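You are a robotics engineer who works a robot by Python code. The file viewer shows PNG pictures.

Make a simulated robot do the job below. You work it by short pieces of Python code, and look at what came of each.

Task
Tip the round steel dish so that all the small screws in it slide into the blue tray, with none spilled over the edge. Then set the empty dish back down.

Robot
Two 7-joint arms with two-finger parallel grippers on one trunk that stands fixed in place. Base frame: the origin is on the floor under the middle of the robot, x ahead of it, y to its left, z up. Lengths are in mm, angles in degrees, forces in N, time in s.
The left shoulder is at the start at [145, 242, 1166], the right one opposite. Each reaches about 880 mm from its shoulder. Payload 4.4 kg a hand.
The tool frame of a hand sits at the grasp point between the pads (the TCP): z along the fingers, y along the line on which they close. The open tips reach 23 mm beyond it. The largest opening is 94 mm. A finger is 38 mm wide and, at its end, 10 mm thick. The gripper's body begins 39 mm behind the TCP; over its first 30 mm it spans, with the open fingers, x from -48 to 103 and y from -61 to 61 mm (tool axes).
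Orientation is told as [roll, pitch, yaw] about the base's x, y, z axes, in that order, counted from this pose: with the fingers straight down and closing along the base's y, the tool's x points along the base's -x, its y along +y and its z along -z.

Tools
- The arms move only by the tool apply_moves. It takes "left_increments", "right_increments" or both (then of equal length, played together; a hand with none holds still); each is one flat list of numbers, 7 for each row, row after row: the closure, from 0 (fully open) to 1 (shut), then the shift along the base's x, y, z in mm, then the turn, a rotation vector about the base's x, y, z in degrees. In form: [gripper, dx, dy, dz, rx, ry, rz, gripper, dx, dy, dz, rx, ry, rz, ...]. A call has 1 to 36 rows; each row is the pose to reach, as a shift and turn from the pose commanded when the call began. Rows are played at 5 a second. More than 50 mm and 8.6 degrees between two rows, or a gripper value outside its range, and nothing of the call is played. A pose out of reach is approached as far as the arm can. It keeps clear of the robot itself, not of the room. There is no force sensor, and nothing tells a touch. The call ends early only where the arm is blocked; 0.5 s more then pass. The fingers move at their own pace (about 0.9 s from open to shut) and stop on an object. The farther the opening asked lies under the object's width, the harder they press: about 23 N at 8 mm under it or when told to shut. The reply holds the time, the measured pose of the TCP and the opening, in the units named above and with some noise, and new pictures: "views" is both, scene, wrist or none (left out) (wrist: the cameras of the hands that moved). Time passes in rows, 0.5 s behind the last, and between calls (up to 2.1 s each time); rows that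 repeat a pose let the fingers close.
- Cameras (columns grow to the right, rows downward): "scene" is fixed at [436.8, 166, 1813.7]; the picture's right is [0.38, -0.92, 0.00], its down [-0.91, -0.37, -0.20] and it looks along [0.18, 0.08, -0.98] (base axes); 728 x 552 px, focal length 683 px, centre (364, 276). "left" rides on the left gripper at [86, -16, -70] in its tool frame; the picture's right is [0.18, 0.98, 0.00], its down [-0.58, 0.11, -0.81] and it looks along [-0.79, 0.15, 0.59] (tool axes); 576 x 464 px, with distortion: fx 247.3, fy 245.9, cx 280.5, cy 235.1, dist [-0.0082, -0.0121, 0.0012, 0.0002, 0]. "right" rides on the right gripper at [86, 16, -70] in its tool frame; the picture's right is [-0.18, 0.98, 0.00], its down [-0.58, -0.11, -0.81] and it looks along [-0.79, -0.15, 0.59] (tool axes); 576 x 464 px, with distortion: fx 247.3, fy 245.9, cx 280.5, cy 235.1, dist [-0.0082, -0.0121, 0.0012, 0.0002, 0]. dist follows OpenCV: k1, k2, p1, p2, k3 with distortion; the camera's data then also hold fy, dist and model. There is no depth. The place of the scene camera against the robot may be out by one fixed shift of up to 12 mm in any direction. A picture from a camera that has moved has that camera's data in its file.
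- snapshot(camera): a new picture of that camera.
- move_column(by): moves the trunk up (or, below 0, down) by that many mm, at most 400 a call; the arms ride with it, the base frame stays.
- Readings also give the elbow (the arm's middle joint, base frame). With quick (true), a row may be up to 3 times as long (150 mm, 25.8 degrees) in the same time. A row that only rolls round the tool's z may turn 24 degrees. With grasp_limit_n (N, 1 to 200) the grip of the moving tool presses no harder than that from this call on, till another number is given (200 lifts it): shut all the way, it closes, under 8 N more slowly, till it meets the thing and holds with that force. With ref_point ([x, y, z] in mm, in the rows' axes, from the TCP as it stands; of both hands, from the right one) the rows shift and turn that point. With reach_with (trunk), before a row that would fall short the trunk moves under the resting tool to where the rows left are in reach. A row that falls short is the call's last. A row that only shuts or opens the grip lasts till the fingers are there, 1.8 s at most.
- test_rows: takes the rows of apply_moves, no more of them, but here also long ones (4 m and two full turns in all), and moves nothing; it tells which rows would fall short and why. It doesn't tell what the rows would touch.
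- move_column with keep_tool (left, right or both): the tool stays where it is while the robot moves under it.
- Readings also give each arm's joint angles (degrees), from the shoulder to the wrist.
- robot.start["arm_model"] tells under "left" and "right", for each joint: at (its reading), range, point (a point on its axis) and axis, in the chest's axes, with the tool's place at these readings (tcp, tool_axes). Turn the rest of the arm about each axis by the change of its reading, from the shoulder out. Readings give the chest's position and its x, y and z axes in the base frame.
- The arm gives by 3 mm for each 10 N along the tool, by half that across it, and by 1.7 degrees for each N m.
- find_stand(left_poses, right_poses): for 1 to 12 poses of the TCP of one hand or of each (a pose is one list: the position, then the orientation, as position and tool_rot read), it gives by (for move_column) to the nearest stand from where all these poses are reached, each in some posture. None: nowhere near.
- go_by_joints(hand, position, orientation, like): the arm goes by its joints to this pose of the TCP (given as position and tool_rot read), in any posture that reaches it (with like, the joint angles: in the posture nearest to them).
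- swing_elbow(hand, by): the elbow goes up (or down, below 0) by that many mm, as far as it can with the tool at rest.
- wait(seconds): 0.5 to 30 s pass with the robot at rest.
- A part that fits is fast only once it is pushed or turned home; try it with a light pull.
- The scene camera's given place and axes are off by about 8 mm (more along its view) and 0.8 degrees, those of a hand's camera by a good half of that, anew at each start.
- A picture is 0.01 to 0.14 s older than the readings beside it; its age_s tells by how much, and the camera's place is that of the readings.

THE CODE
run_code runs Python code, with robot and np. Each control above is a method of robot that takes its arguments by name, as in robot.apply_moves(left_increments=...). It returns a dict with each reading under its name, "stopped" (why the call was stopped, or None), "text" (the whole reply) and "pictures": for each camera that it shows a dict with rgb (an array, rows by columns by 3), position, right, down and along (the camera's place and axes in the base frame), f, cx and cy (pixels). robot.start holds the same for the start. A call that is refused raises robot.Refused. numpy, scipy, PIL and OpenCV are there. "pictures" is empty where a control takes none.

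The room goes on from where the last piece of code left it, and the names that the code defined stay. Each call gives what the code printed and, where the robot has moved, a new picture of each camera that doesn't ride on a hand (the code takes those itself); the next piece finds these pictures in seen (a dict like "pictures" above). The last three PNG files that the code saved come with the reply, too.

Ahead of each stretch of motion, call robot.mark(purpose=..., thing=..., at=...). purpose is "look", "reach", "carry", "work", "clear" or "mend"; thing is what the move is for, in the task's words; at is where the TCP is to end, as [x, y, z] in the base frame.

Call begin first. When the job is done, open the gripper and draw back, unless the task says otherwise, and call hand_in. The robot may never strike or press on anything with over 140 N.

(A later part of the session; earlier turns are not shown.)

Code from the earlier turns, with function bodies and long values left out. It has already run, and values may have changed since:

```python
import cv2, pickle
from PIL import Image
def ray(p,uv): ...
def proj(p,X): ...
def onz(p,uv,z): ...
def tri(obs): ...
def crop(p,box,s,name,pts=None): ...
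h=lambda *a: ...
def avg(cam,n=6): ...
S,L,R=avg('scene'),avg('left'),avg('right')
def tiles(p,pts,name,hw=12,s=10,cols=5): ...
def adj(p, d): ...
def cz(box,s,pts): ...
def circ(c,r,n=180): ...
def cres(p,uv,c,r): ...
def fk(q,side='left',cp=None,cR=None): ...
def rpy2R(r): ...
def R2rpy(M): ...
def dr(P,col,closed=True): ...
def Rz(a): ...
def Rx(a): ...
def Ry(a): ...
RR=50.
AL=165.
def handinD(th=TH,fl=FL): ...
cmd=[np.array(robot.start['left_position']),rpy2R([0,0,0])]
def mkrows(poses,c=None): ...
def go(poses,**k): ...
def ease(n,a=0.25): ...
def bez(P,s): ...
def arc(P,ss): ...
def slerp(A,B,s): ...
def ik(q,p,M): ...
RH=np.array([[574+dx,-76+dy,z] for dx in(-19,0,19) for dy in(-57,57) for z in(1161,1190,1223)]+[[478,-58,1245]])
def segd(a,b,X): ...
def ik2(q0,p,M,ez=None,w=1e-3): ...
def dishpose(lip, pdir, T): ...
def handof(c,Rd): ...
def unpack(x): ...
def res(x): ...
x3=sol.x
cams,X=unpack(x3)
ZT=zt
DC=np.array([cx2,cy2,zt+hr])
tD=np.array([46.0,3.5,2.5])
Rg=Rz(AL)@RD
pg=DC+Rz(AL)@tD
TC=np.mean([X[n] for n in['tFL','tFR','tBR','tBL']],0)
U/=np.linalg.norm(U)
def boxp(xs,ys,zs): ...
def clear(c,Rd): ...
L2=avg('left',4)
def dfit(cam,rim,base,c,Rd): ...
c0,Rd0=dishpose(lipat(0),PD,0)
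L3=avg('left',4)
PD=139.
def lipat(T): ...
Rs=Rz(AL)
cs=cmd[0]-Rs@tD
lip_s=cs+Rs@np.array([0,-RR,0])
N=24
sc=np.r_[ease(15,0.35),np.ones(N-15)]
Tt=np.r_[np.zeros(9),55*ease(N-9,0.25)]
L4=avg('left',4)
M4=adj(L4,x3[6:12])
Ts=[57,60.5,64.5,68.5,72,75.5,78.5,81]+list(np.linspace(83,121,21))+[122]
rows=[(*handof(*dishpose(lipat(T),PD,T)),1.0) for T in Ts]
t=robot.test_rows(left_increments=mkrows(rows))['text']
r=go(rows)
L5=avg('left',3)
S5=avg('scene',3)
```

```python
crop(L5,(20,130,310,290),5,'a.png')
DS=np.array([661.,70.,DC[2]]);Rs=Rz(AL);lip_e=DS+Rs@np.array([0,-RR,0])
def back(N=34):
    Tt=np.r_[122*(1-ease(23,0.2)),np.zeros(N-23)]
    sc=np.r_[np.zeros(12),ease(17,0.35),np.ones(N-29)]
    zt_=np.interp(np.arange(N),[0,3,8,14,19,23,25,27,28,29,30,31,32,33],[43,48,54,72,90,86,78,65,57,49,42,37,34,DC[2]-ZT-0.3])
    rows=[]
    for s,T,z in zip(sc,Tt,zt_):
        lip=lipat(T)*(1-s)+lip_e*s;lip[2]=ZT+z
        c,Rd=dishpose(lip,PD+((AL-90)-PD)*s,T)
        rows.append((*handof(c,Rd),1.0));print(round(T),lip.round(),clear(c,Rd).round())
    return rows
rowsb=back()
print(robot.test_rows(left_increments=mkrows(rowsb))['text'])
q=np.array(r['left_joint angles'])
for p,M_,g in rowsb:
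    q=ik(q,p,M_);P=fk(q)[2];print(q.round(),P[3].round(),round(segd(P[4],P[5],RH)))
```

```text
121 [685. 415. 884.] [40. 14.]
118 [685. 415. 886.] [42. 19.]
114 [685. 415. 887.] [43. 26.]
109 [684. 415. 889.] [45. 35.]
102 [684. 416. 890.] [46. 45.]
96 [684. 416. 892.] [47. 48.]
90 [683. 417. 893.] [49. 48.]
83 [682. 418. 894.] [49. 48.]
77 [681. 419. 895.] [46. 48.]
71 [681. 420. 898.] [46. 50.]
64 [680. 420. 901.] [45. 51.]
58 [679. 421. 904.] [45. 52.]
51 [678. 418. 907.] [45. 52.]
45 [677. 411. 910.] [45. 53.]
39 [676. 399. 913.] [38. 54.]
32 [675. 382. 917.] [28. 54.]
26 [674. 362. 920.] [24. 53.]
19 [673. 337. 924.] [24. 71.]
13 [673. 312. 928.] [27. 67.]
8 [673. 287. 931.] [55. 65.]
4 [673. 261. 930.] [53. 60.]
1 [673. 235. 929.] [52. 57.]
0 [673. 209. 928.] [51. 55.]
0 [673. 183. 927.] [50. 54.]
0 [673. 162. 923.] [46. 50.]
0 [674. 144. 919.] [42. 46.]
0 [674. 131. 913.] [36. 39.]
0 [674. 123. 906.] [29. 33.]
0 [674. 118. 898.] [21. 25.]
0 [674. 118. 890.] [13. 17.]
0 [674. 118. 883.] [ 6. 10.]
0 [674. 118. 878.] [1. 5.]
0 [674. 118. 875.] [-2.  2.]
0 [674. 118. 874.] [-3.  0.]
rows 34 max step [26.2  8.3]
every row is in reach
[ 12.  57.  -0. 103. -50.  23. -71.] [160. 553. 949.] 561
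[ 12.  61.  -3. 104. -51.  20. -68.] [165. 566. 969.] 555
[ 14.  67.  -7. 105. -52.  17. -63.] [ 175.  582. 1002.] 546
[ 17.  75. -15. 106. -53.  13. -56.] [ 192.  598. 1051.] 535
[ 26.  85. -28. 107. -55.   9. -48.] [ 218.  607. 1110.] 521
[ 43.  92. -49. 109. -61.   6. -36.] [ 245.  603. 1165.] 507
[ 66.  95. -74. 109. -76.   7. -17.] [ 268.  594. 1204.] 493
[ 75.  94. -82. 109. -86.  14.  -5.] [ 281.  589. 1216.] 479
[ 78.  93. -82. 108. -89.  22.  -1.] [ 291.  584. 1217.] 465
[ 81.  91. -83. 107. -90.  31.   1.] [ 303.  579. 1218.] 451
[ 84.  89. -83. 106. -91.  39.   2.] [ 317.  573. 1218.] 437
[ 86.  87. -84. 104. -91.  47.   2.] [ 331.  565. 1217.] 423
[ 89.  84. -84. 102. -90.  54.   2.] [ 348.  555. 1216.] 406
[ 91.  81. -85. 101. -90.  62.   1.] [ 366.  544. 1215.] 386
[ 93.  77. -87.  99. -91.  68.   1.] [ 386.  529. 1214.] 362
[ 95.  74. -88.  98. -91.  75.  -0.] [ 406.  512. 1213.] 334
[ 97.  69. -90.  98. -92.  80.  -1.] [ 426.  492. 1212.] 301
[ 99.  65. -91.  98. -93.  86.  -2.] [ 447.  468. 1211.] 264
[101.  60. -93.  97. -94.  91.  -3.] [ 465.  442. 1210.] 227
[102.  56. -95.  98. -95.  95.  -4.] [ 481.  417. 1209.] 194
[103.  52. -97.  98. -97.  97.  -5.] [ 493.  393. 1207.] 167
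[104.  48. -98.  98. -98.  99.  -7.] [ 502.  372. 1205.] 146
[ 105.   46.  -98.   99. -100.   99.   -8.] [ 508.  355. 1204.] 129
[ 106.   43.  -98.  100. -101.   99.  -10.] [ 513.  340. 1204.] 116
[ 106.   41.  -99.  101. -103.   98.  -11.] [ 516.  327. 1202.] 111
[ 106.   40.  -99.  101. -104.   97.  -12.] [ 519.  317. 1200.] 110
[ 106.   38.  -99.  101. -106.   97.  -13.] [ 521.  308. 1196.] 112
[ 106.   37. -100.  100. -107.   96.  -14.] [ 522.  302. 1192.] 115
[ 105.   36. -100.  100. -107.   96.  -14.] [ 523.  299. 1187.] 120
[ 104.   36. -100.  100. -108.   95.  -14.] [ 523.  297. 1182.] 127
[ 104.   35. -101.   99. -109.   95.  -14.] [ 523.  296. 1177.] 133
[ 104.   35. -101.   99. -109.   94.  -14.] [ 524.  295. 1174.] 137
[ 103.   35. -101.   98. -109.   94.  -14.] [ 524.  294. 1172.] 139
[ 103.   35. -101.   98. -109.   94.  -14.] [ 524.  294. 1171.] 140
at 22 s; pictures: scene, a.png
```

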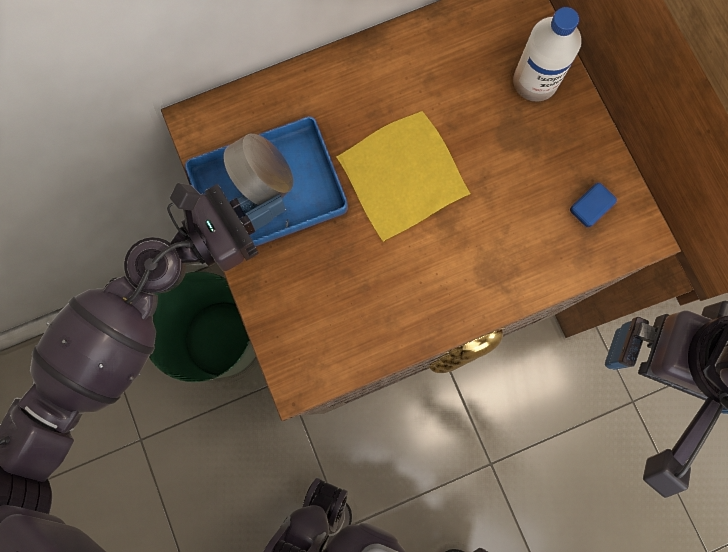

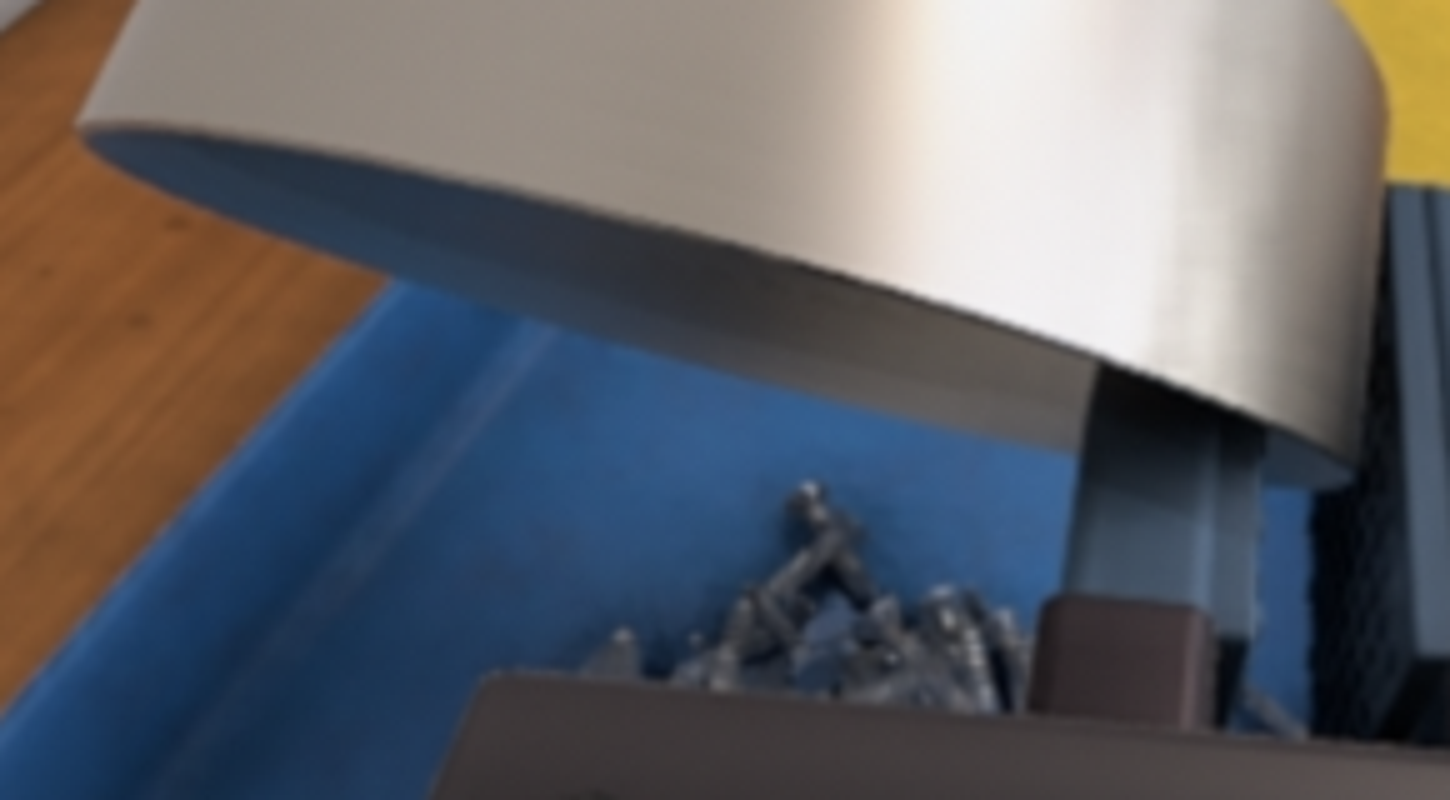

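```python
N=35
Tt=np.r_[122*(1-ease(24,0.2)),np.zeros(N-24)]
sc=np.r_[np.zeros(13),ease(17,0.35),np.ones(N-30)]
sy=np.r_[ease(29,0.15),np.ones(N-29)]
zz=np.interp(np.arange(N),[0,3,8,14,19,24,26,28,29,30,31,32,33,34],[43,48,54,74,94,86,78,65,57,49,42,37,34,DC[2]-ZT-0.8])
rowsb=[];cl=[]
q=np.array(r['left_joint angles']);j6=[]
for s,y,T,z in zip(sc,sy,Tt,zz):
    lip=lipat(T)*(1-s)+lip_e*s;lip[2]=ZT+z
    c,Rd=dishpose(lip,PD+((AL-90)-PD)*y,T)
    rowsb.append((*handof(c,Rd),1.0));cl.append(clear(c,Rd))
    q=ik(q,*rowsb[-1][:2]);j6.append(q[5])
print(np.array(cl).T.round());print(np.round(j6))
t=robot.test_rows(left_increments=mkrows(rowsb))['text'];print(t)
assert 'every row' in t and np.array(cl)[:28].min()>10
robot.mark(purpose="carry",thing="empty round steel dish",at=[float(v) for v in rowsb[-1][0]])
r=go(rowsb);print(rowsb[-1][0])
L6=avg('left',3);S6=avg('scene',4)
Image.fromarray(L6['rgb']).resize((1152,928),Image.LANCZOS).save('a.png')
crop(S6,(150,80,400,290),5,'b.png')
```

```text
[[40. 42. 43. 45. 46. 47. 49. 50. 48. 48. 48. 48. 48. 45. 39. 33. 30. 30. 31. 34. 57. 55. 53. 52. 50. 46. 42. 36. 29. 21. 13.  6.  1. -2. -4.]
 [14. 19. 26. 34. 43. 48. 48. 49. 49. 51. 52. 54. 55. 56. 57. 59. 61. 64. 76. 74. 67. 62. 58. 55. 54. 50. 46. 39. 33. 25. 17. 10.  5.  2. -0.]]
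[ 23.  23.  23.  24.  26.  28.  31.  36.  42.  48.  54.  60.  66.  71.  77.  82.  88.  94. 100. 105. 109. 112. 114. 115. 115. 115. 115. 114. 114.
 114. 113. 112. 112. 112. 112.]
rows 35 max step [25.4  6.6]
every row is in reach
rows 35 max step [25.4  6.6]
time_s: 29.2
left_position: [616.8, 78.9, 876.9]
left_tool_rot: [-8.0, -34.7, 79.6]
left_width: 9.6
left_joint angles: [98.5, 35.4, -95.3, 98.1, -113.3, 98.6, -15.6]
left_elbow: [520.2, 303.2, 1147.0]
right_position: [573.7, -75.8, 1184.3]
right_tool_rot: [0.0, -0.1, 0.0]
right_width: 94.1
right_joint angles: [104.1, 52.4, -54.4, 106.7, -77.1, 107.2, -99.7]
right_elbow: [491.0, -396.8, 1237.2]
left joints allow a turn about the tool's z of: [160.0, -190.0]
trunk travel left (down, up): [-175.0, 213.0]
chest position: [104.3, -0.7, 1167.9]
chest axes: [[0.9582, 0.0, -0.2861], [0.0, 1.0, 0.0], [0.2861, 0.0, 0.9582]]
[615.66  78.52 875.76]
at 29 s; pictures: scene, a.png, b.png
```

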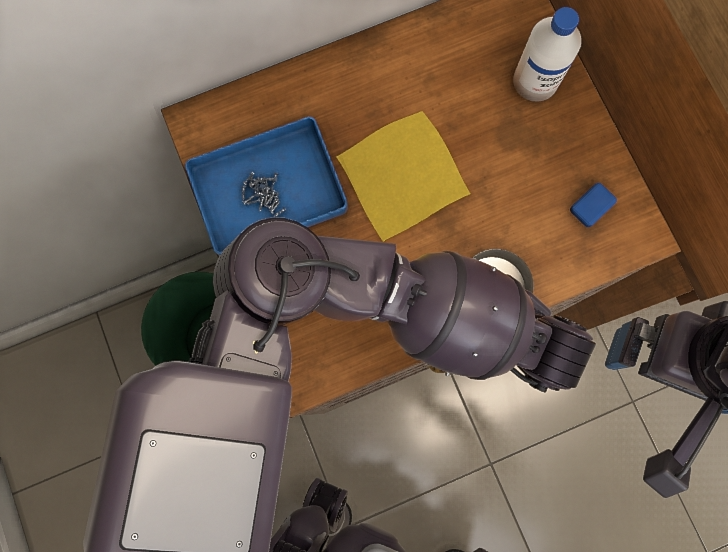

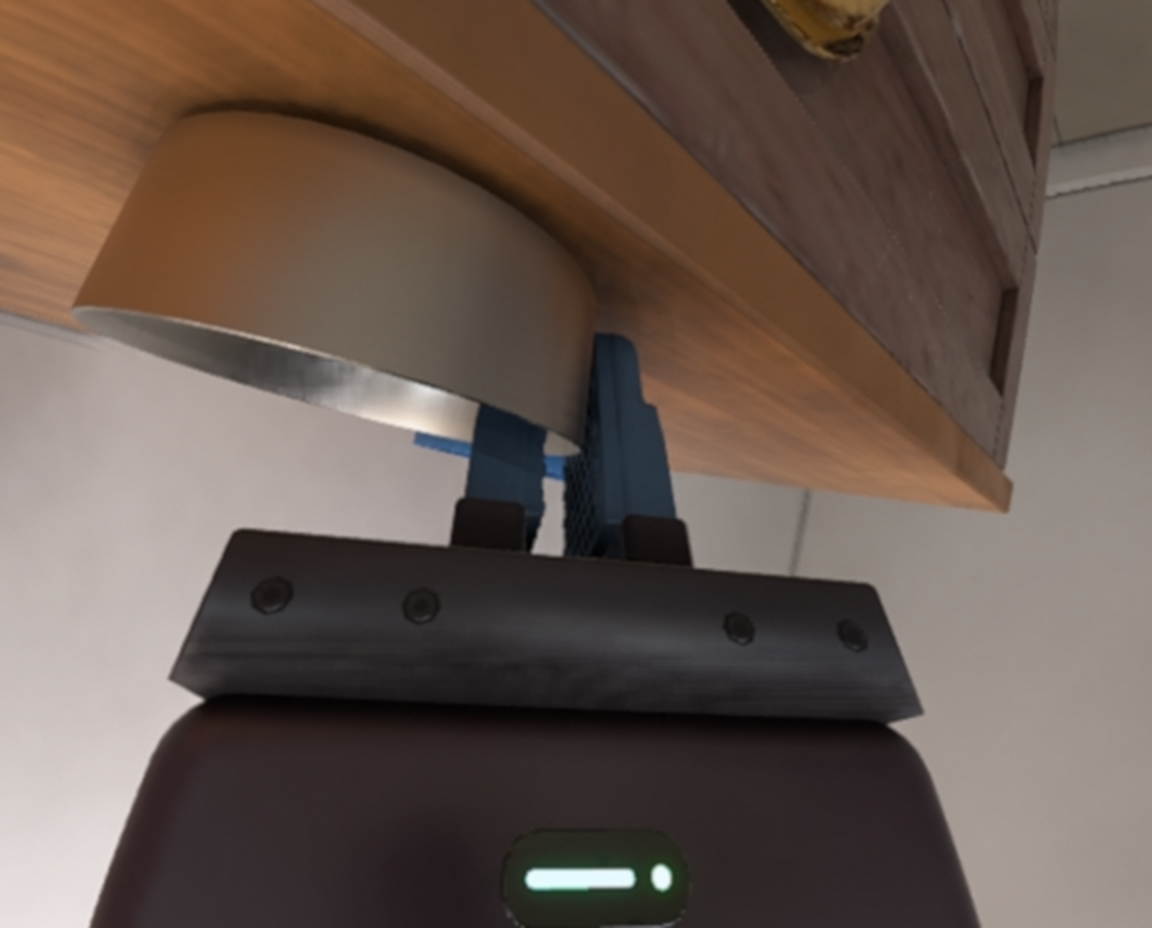

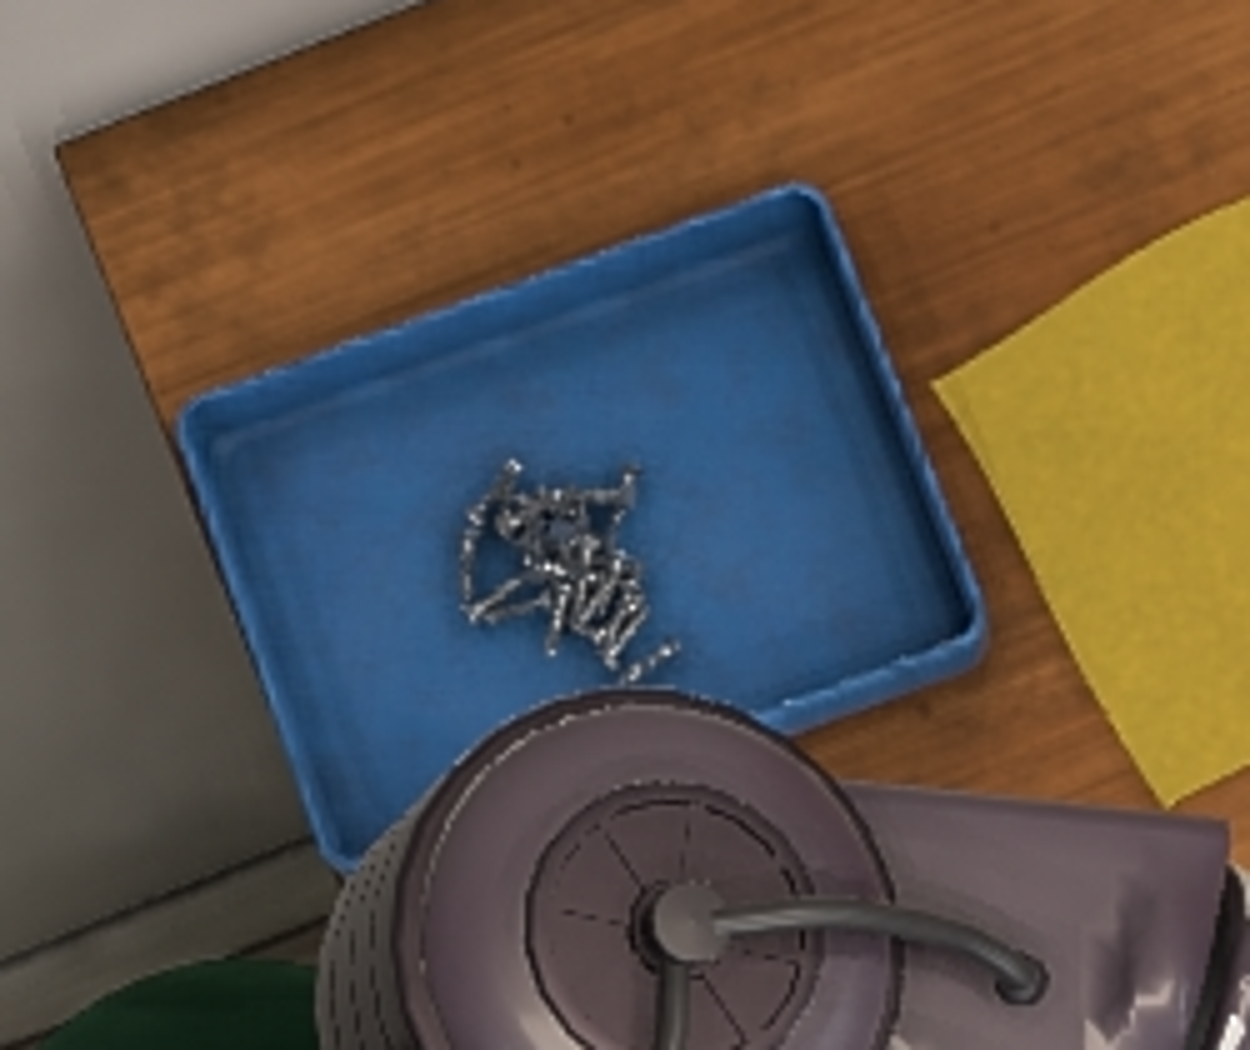

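```python
p0,R0_=cmd[0].copy(),cmd[1].copy()
pe=np.array([440.,310,1000]);Re=rpy2R([0,0,55])
rows=[(p0,R0_,0.72)]+[(p0+[0,0,z],R0_,0.7) for z in (2,9,21,36)]
ss=np.cumsum([15,18,24,30,36,38,38,38,34,28,20,12,5.]);ss/=ss[-1]
path=arc([p0+[0,0,36],p0+[0,0,85],p0+[-70,110,95],pe],ss)
for p,s in zip(path,ss):
    w=np.clip((s-0.08)/0.92,0,1)
    rows.append((p,slerp(R0_,Re,w),0.7*(1-np.clip((s-0.1)/0.5,0,1))))
q=np.array(r['left_joint angles'])
for p,M_,g in rows:
    q=ik(q,p,M_);P=fk(q)[2];print(p.round(),round(g,2),q.round(),P[3].round(),round(segd(P[4],P[5],RH)))
t=robot.test_rows(left_increments=mkrows(rows))['text'];print(t)
assert 'every row' in t
robot.mark(purpose="clear",thing="empty round steel dish",at=[float(v) for v in pe])
r=go(rows)
S7=avg('scene',6);R7=avg('right',4);L7=avg('left',4)
crop(S7,(140,70,600,440),3,'a.png')
Image.fromarray(R7['rgb']).resize((1152,928),Image.LANCZOS).save('b.png')
Image.fromarray(L7['rgb']).resize((1152,928),Image.LANCZOS).save('c.png')
```

```text
[616.  79. 876.] 0.72 [  99.   36.  -95.   98. -113.   99.  -16.] [ 520.  306. 1146.] 146
[616.  79. 878.] 0.7 [  99.   36.  -95.   98. -113.   99.  -16.] [ 520.  306. 1147.] 144
[616.  79. 885.] 0.7 [  99.   36.  -95.   99. -113.   99.  -16.] [ 520.  307. 1151.] 138
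[616.  79. 897.] 0.7 [ 100.   37.  -94.  100. -112.  100.  -16.] [ 520.  309. 1158.] 127
[616.  79. 912.] 0.7 [ 101.   37.  -93.  101. -110.  101.  -16.] [ 520.  312. 1167.] 114
[614.  82. 925.] 0.7 [ 102.   39.  -93.  102. -110.  102.  -16.] [ 519.  317. 1176.] 103
[607.  91. 937.] 0.7 [ 103.   41.  -92.  105. -109.  102.  -16.] [ 516.  330. 1184.] 94
[596. 108. 948.] 0.6 [ 103.   45.  -91.  110. -108.  101.  -18.] [ 509.  356. 1193.] 90
[581. 129. 957.] 0.48 [ 102.   51.  -90.  115. -107.   98.  -20.] [ 496.  388. 1200.] 100
[562. 156. 965.] 0.33 [ 101.   57.  -88.  121. -105.   95.  -23.] [ 476.  425. 1208.] 127
[541. 184. 972.] 0.17 [ 100.   64.  -87.  127. -104.   92.  -27.] [ 450.  463. 1216.] 164
[520. 212. 979.] 0.01 [  99.   72.  -86.  132. -102.   88.  -33.] [ 417.  499. 1225.] 203
[498. 240. 984.] 0.0 [ 97.  79. -85. 136. -99.  83. -39.] [ 379.  531. 1234.] 243
[479. 264. 990.] 0.0 [ 96.  86. -84. 138. -96.  79. -46.] [ 340.  555. 1244.] 280
[462. 284. 994.] 0.0 [ 95.  92. -84. 140. -93.  76. -53.] [ 306.  572. 1253.] 309
[450. 298. 997.] 0.0 [ 94.  97. -84. 141. -91.  74. -58.] [ 280.  581. 1260.] 331
[443. 307. 999.] 0.0 [ 94.  99. -84. 142. -89.  73. -61.] [ 265.  585. 1264.] 343
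[ 440.  310. 1000.] 0.0 [ 93. 100. -84. 142. -88.  72. -63.] [ 258.  587. 1266.] 348
rows 18 max step [35.6  5.1]
every row is in reach
rows 18 max step [35.6  5.1]
time_s: 33.7
left_position: [440.7, 309.8, 999.9]
left_tool_rot: [-0.1, 0.1, 55.0]
left_width: 93.2
left_joint angles: [96.4, 99.7, -88.4, 141.3, -88.9, 71.4, -62.7]
left_elbow: [259.7, 584.9, 1273.9]
right_position: [574.0, -75.7, 1183.9]
right_tool_rot: [0.0, 0.0, 0.0]
right_width: 94.1
right_joint angles: [103.7, 52.3, -54.6, 106.6, -77.3, 106.9, -100.0]
right_elbow: [485.0, -395.0, 1240.7]
left joints allow a turn about the tool's z of: [110.0, -230.0]
trunk travel left (down, up): [-175.0, 213.0]
chest position: [102.5, 0.2, 1169.3]
chest axes: [[0.9598, 0.0, -0.2808], [0.0, 1.0, -0.0001], [0.2808, 0.0001, 0.9598]]
at 34 s; pictures: scene, a.png, b.png, c.png
```

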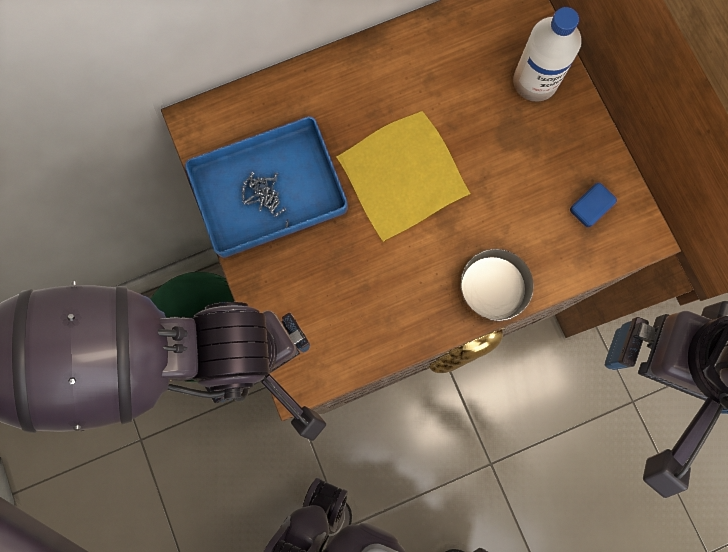

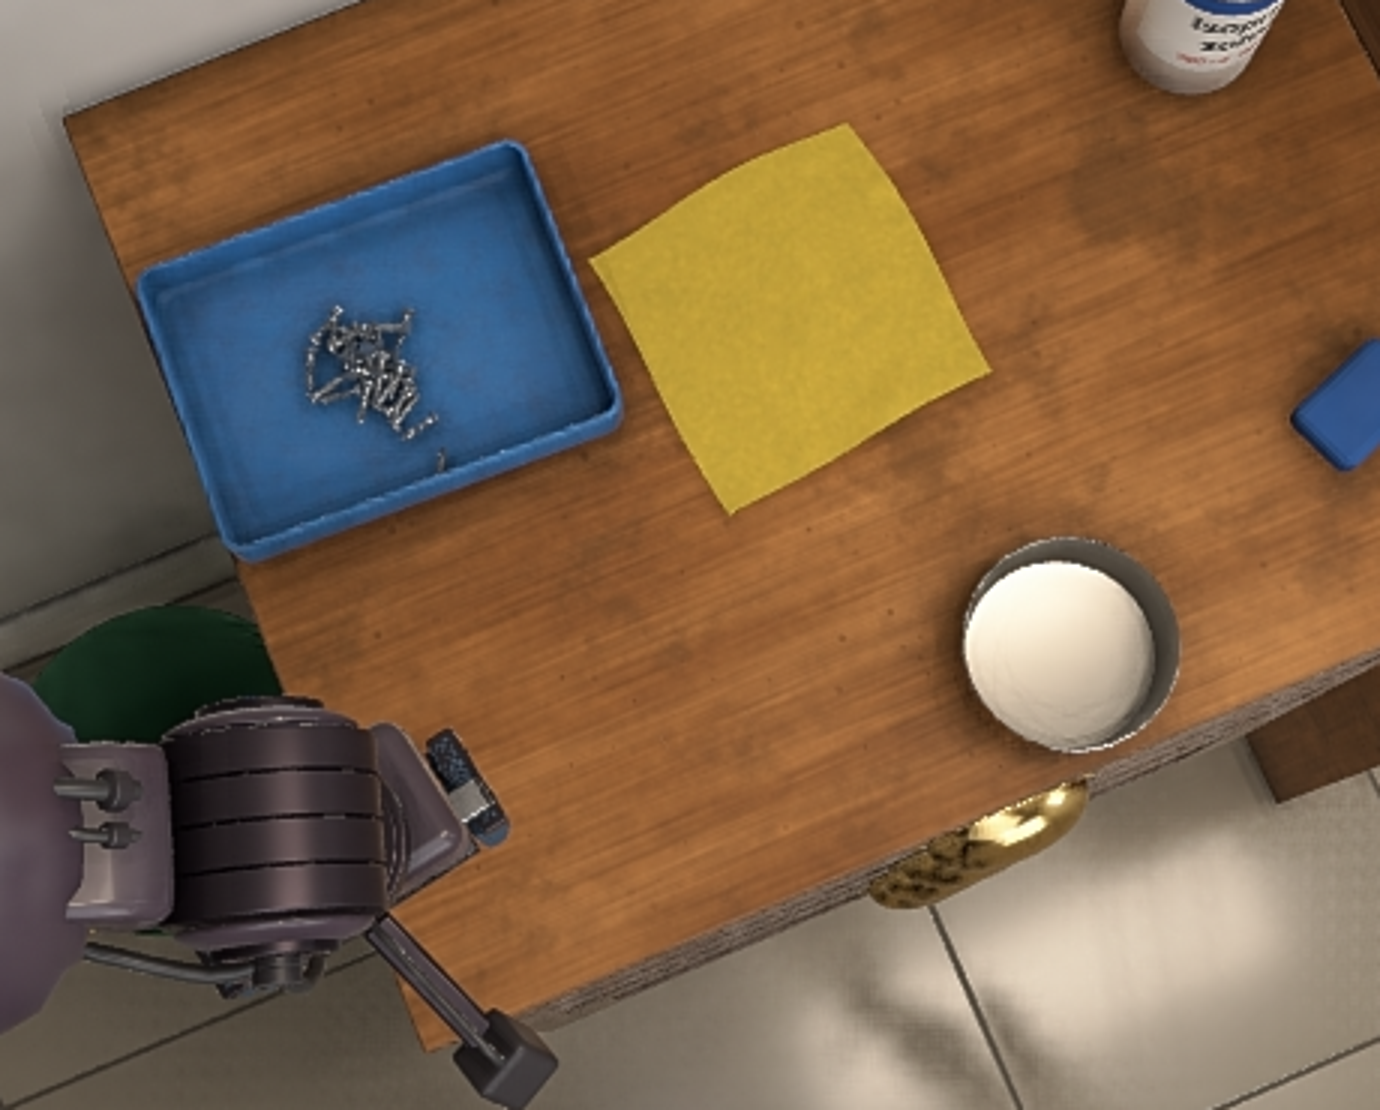

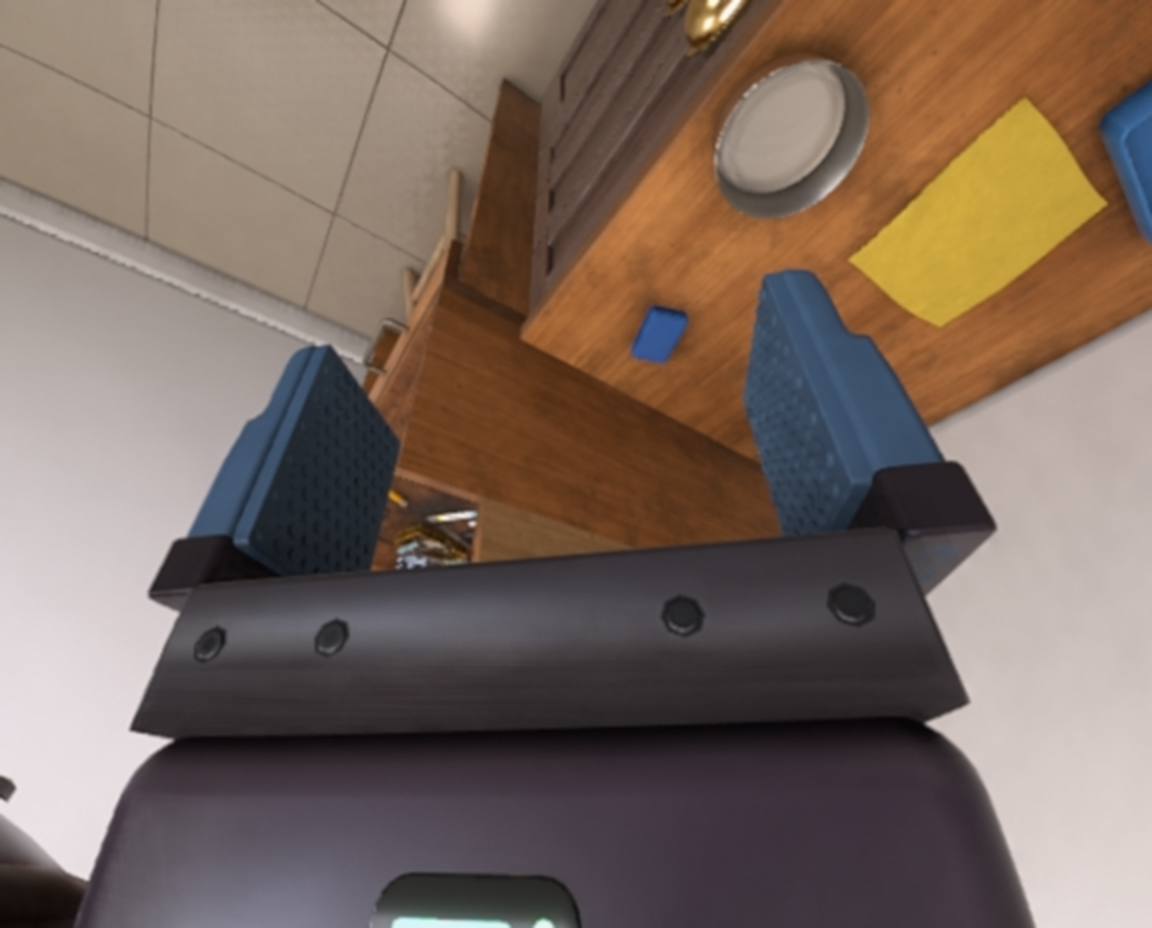

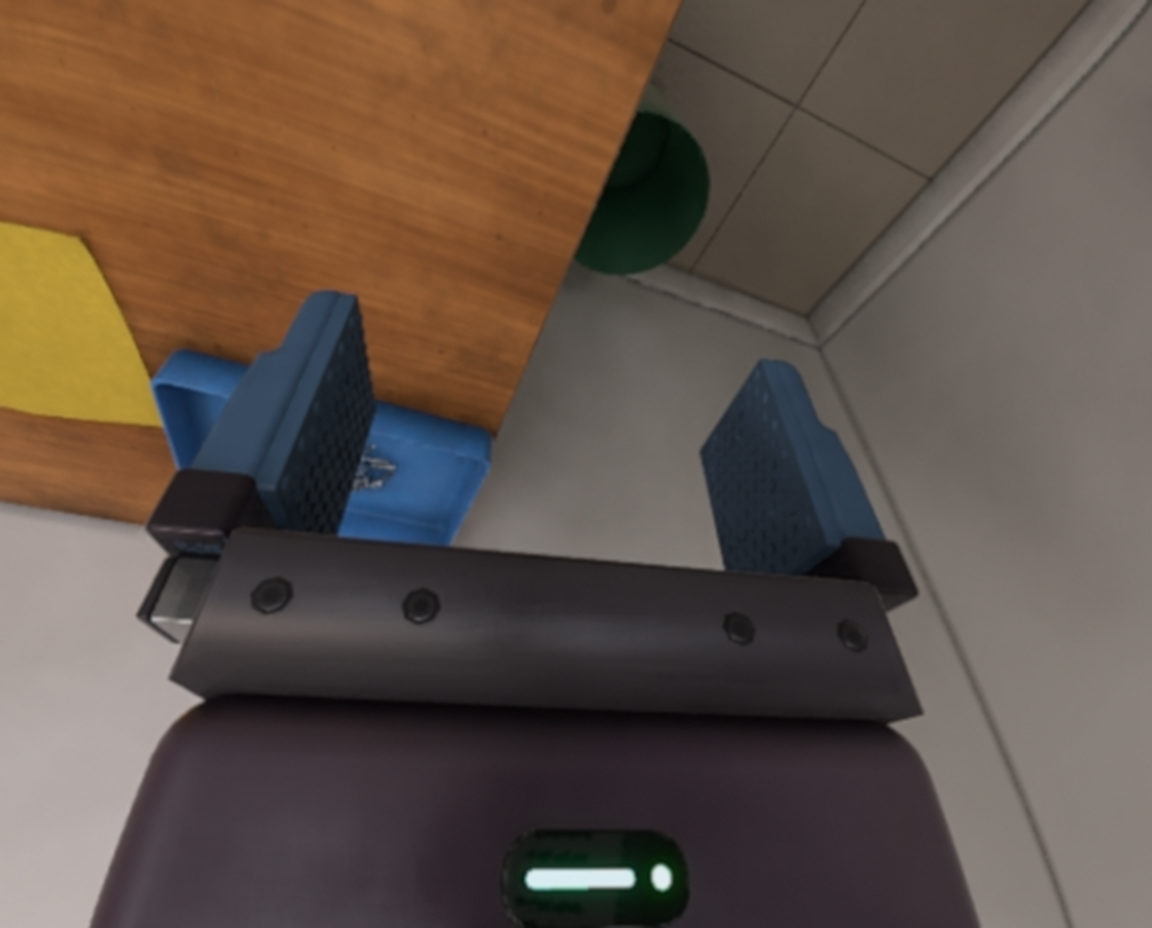

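```python
def hp(a):
    g=np.log(a.astype(np.float32).mean(2)+10);return g-cv2.GaussianBlur(g,(0,0),5)
d=np.abs(hp(S['rgb'])-hp(S7['rgb']))
Image.fromarray(np.clip(d*900,0,255).astype(np.uint8)).resize((1456,1104),Image.BICUBIC).save('a.png')
```

```text
at 34 s; pictures: a.png
```

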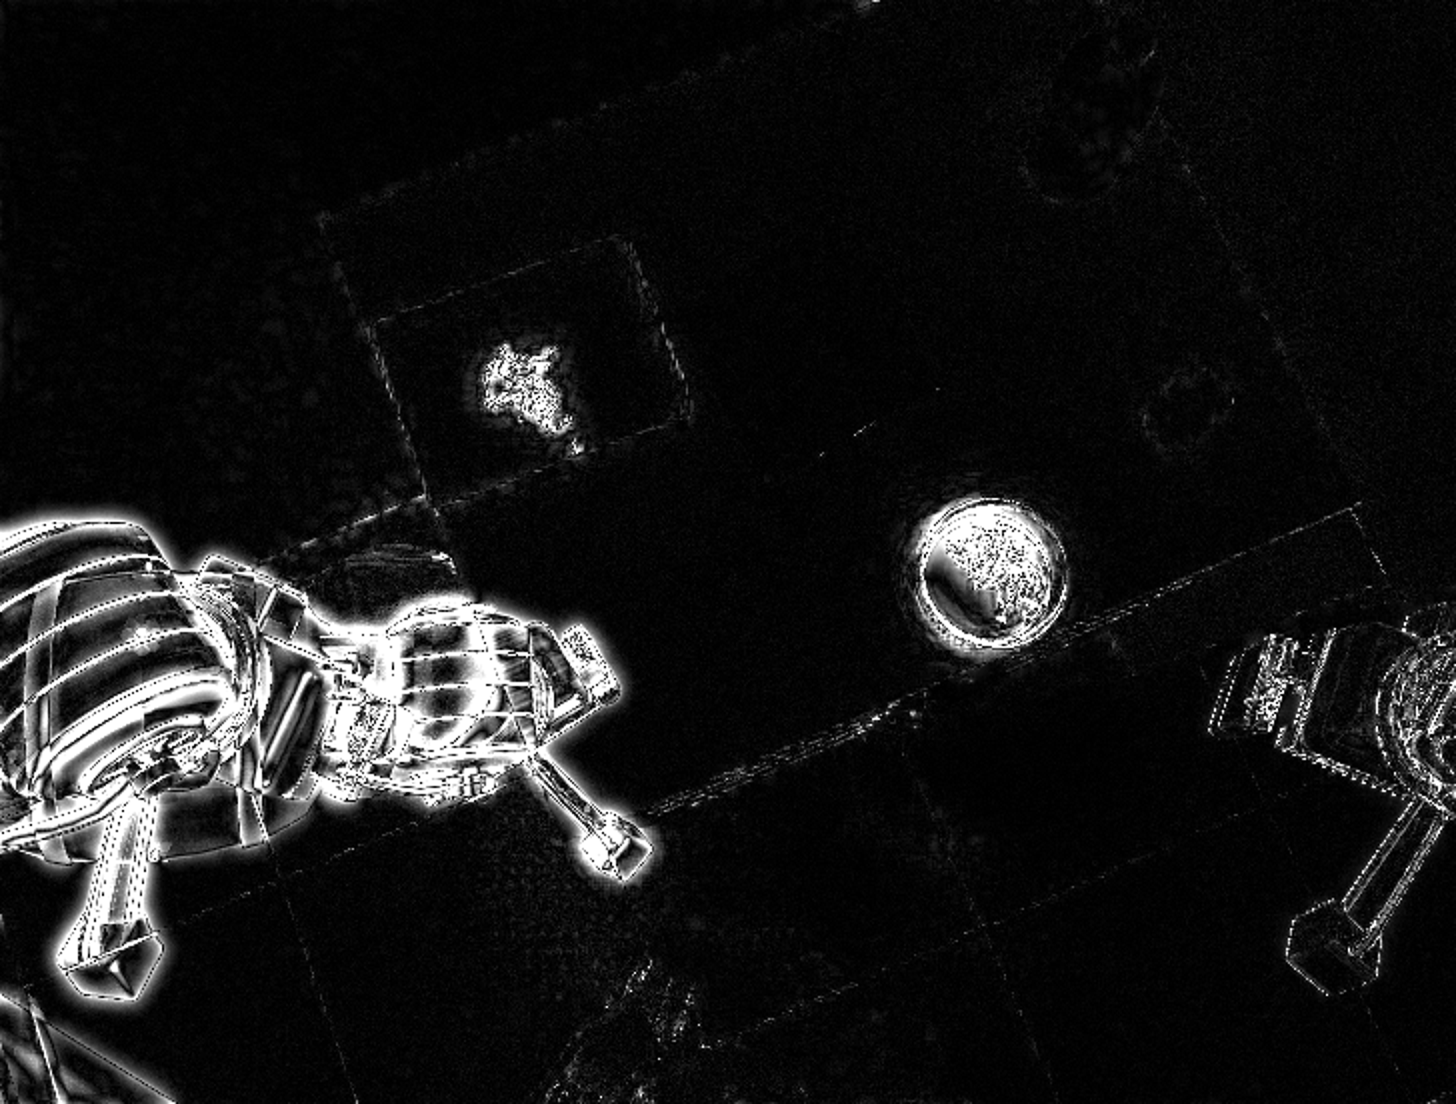

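Request:
hand_in()

```text
Handed in.
```

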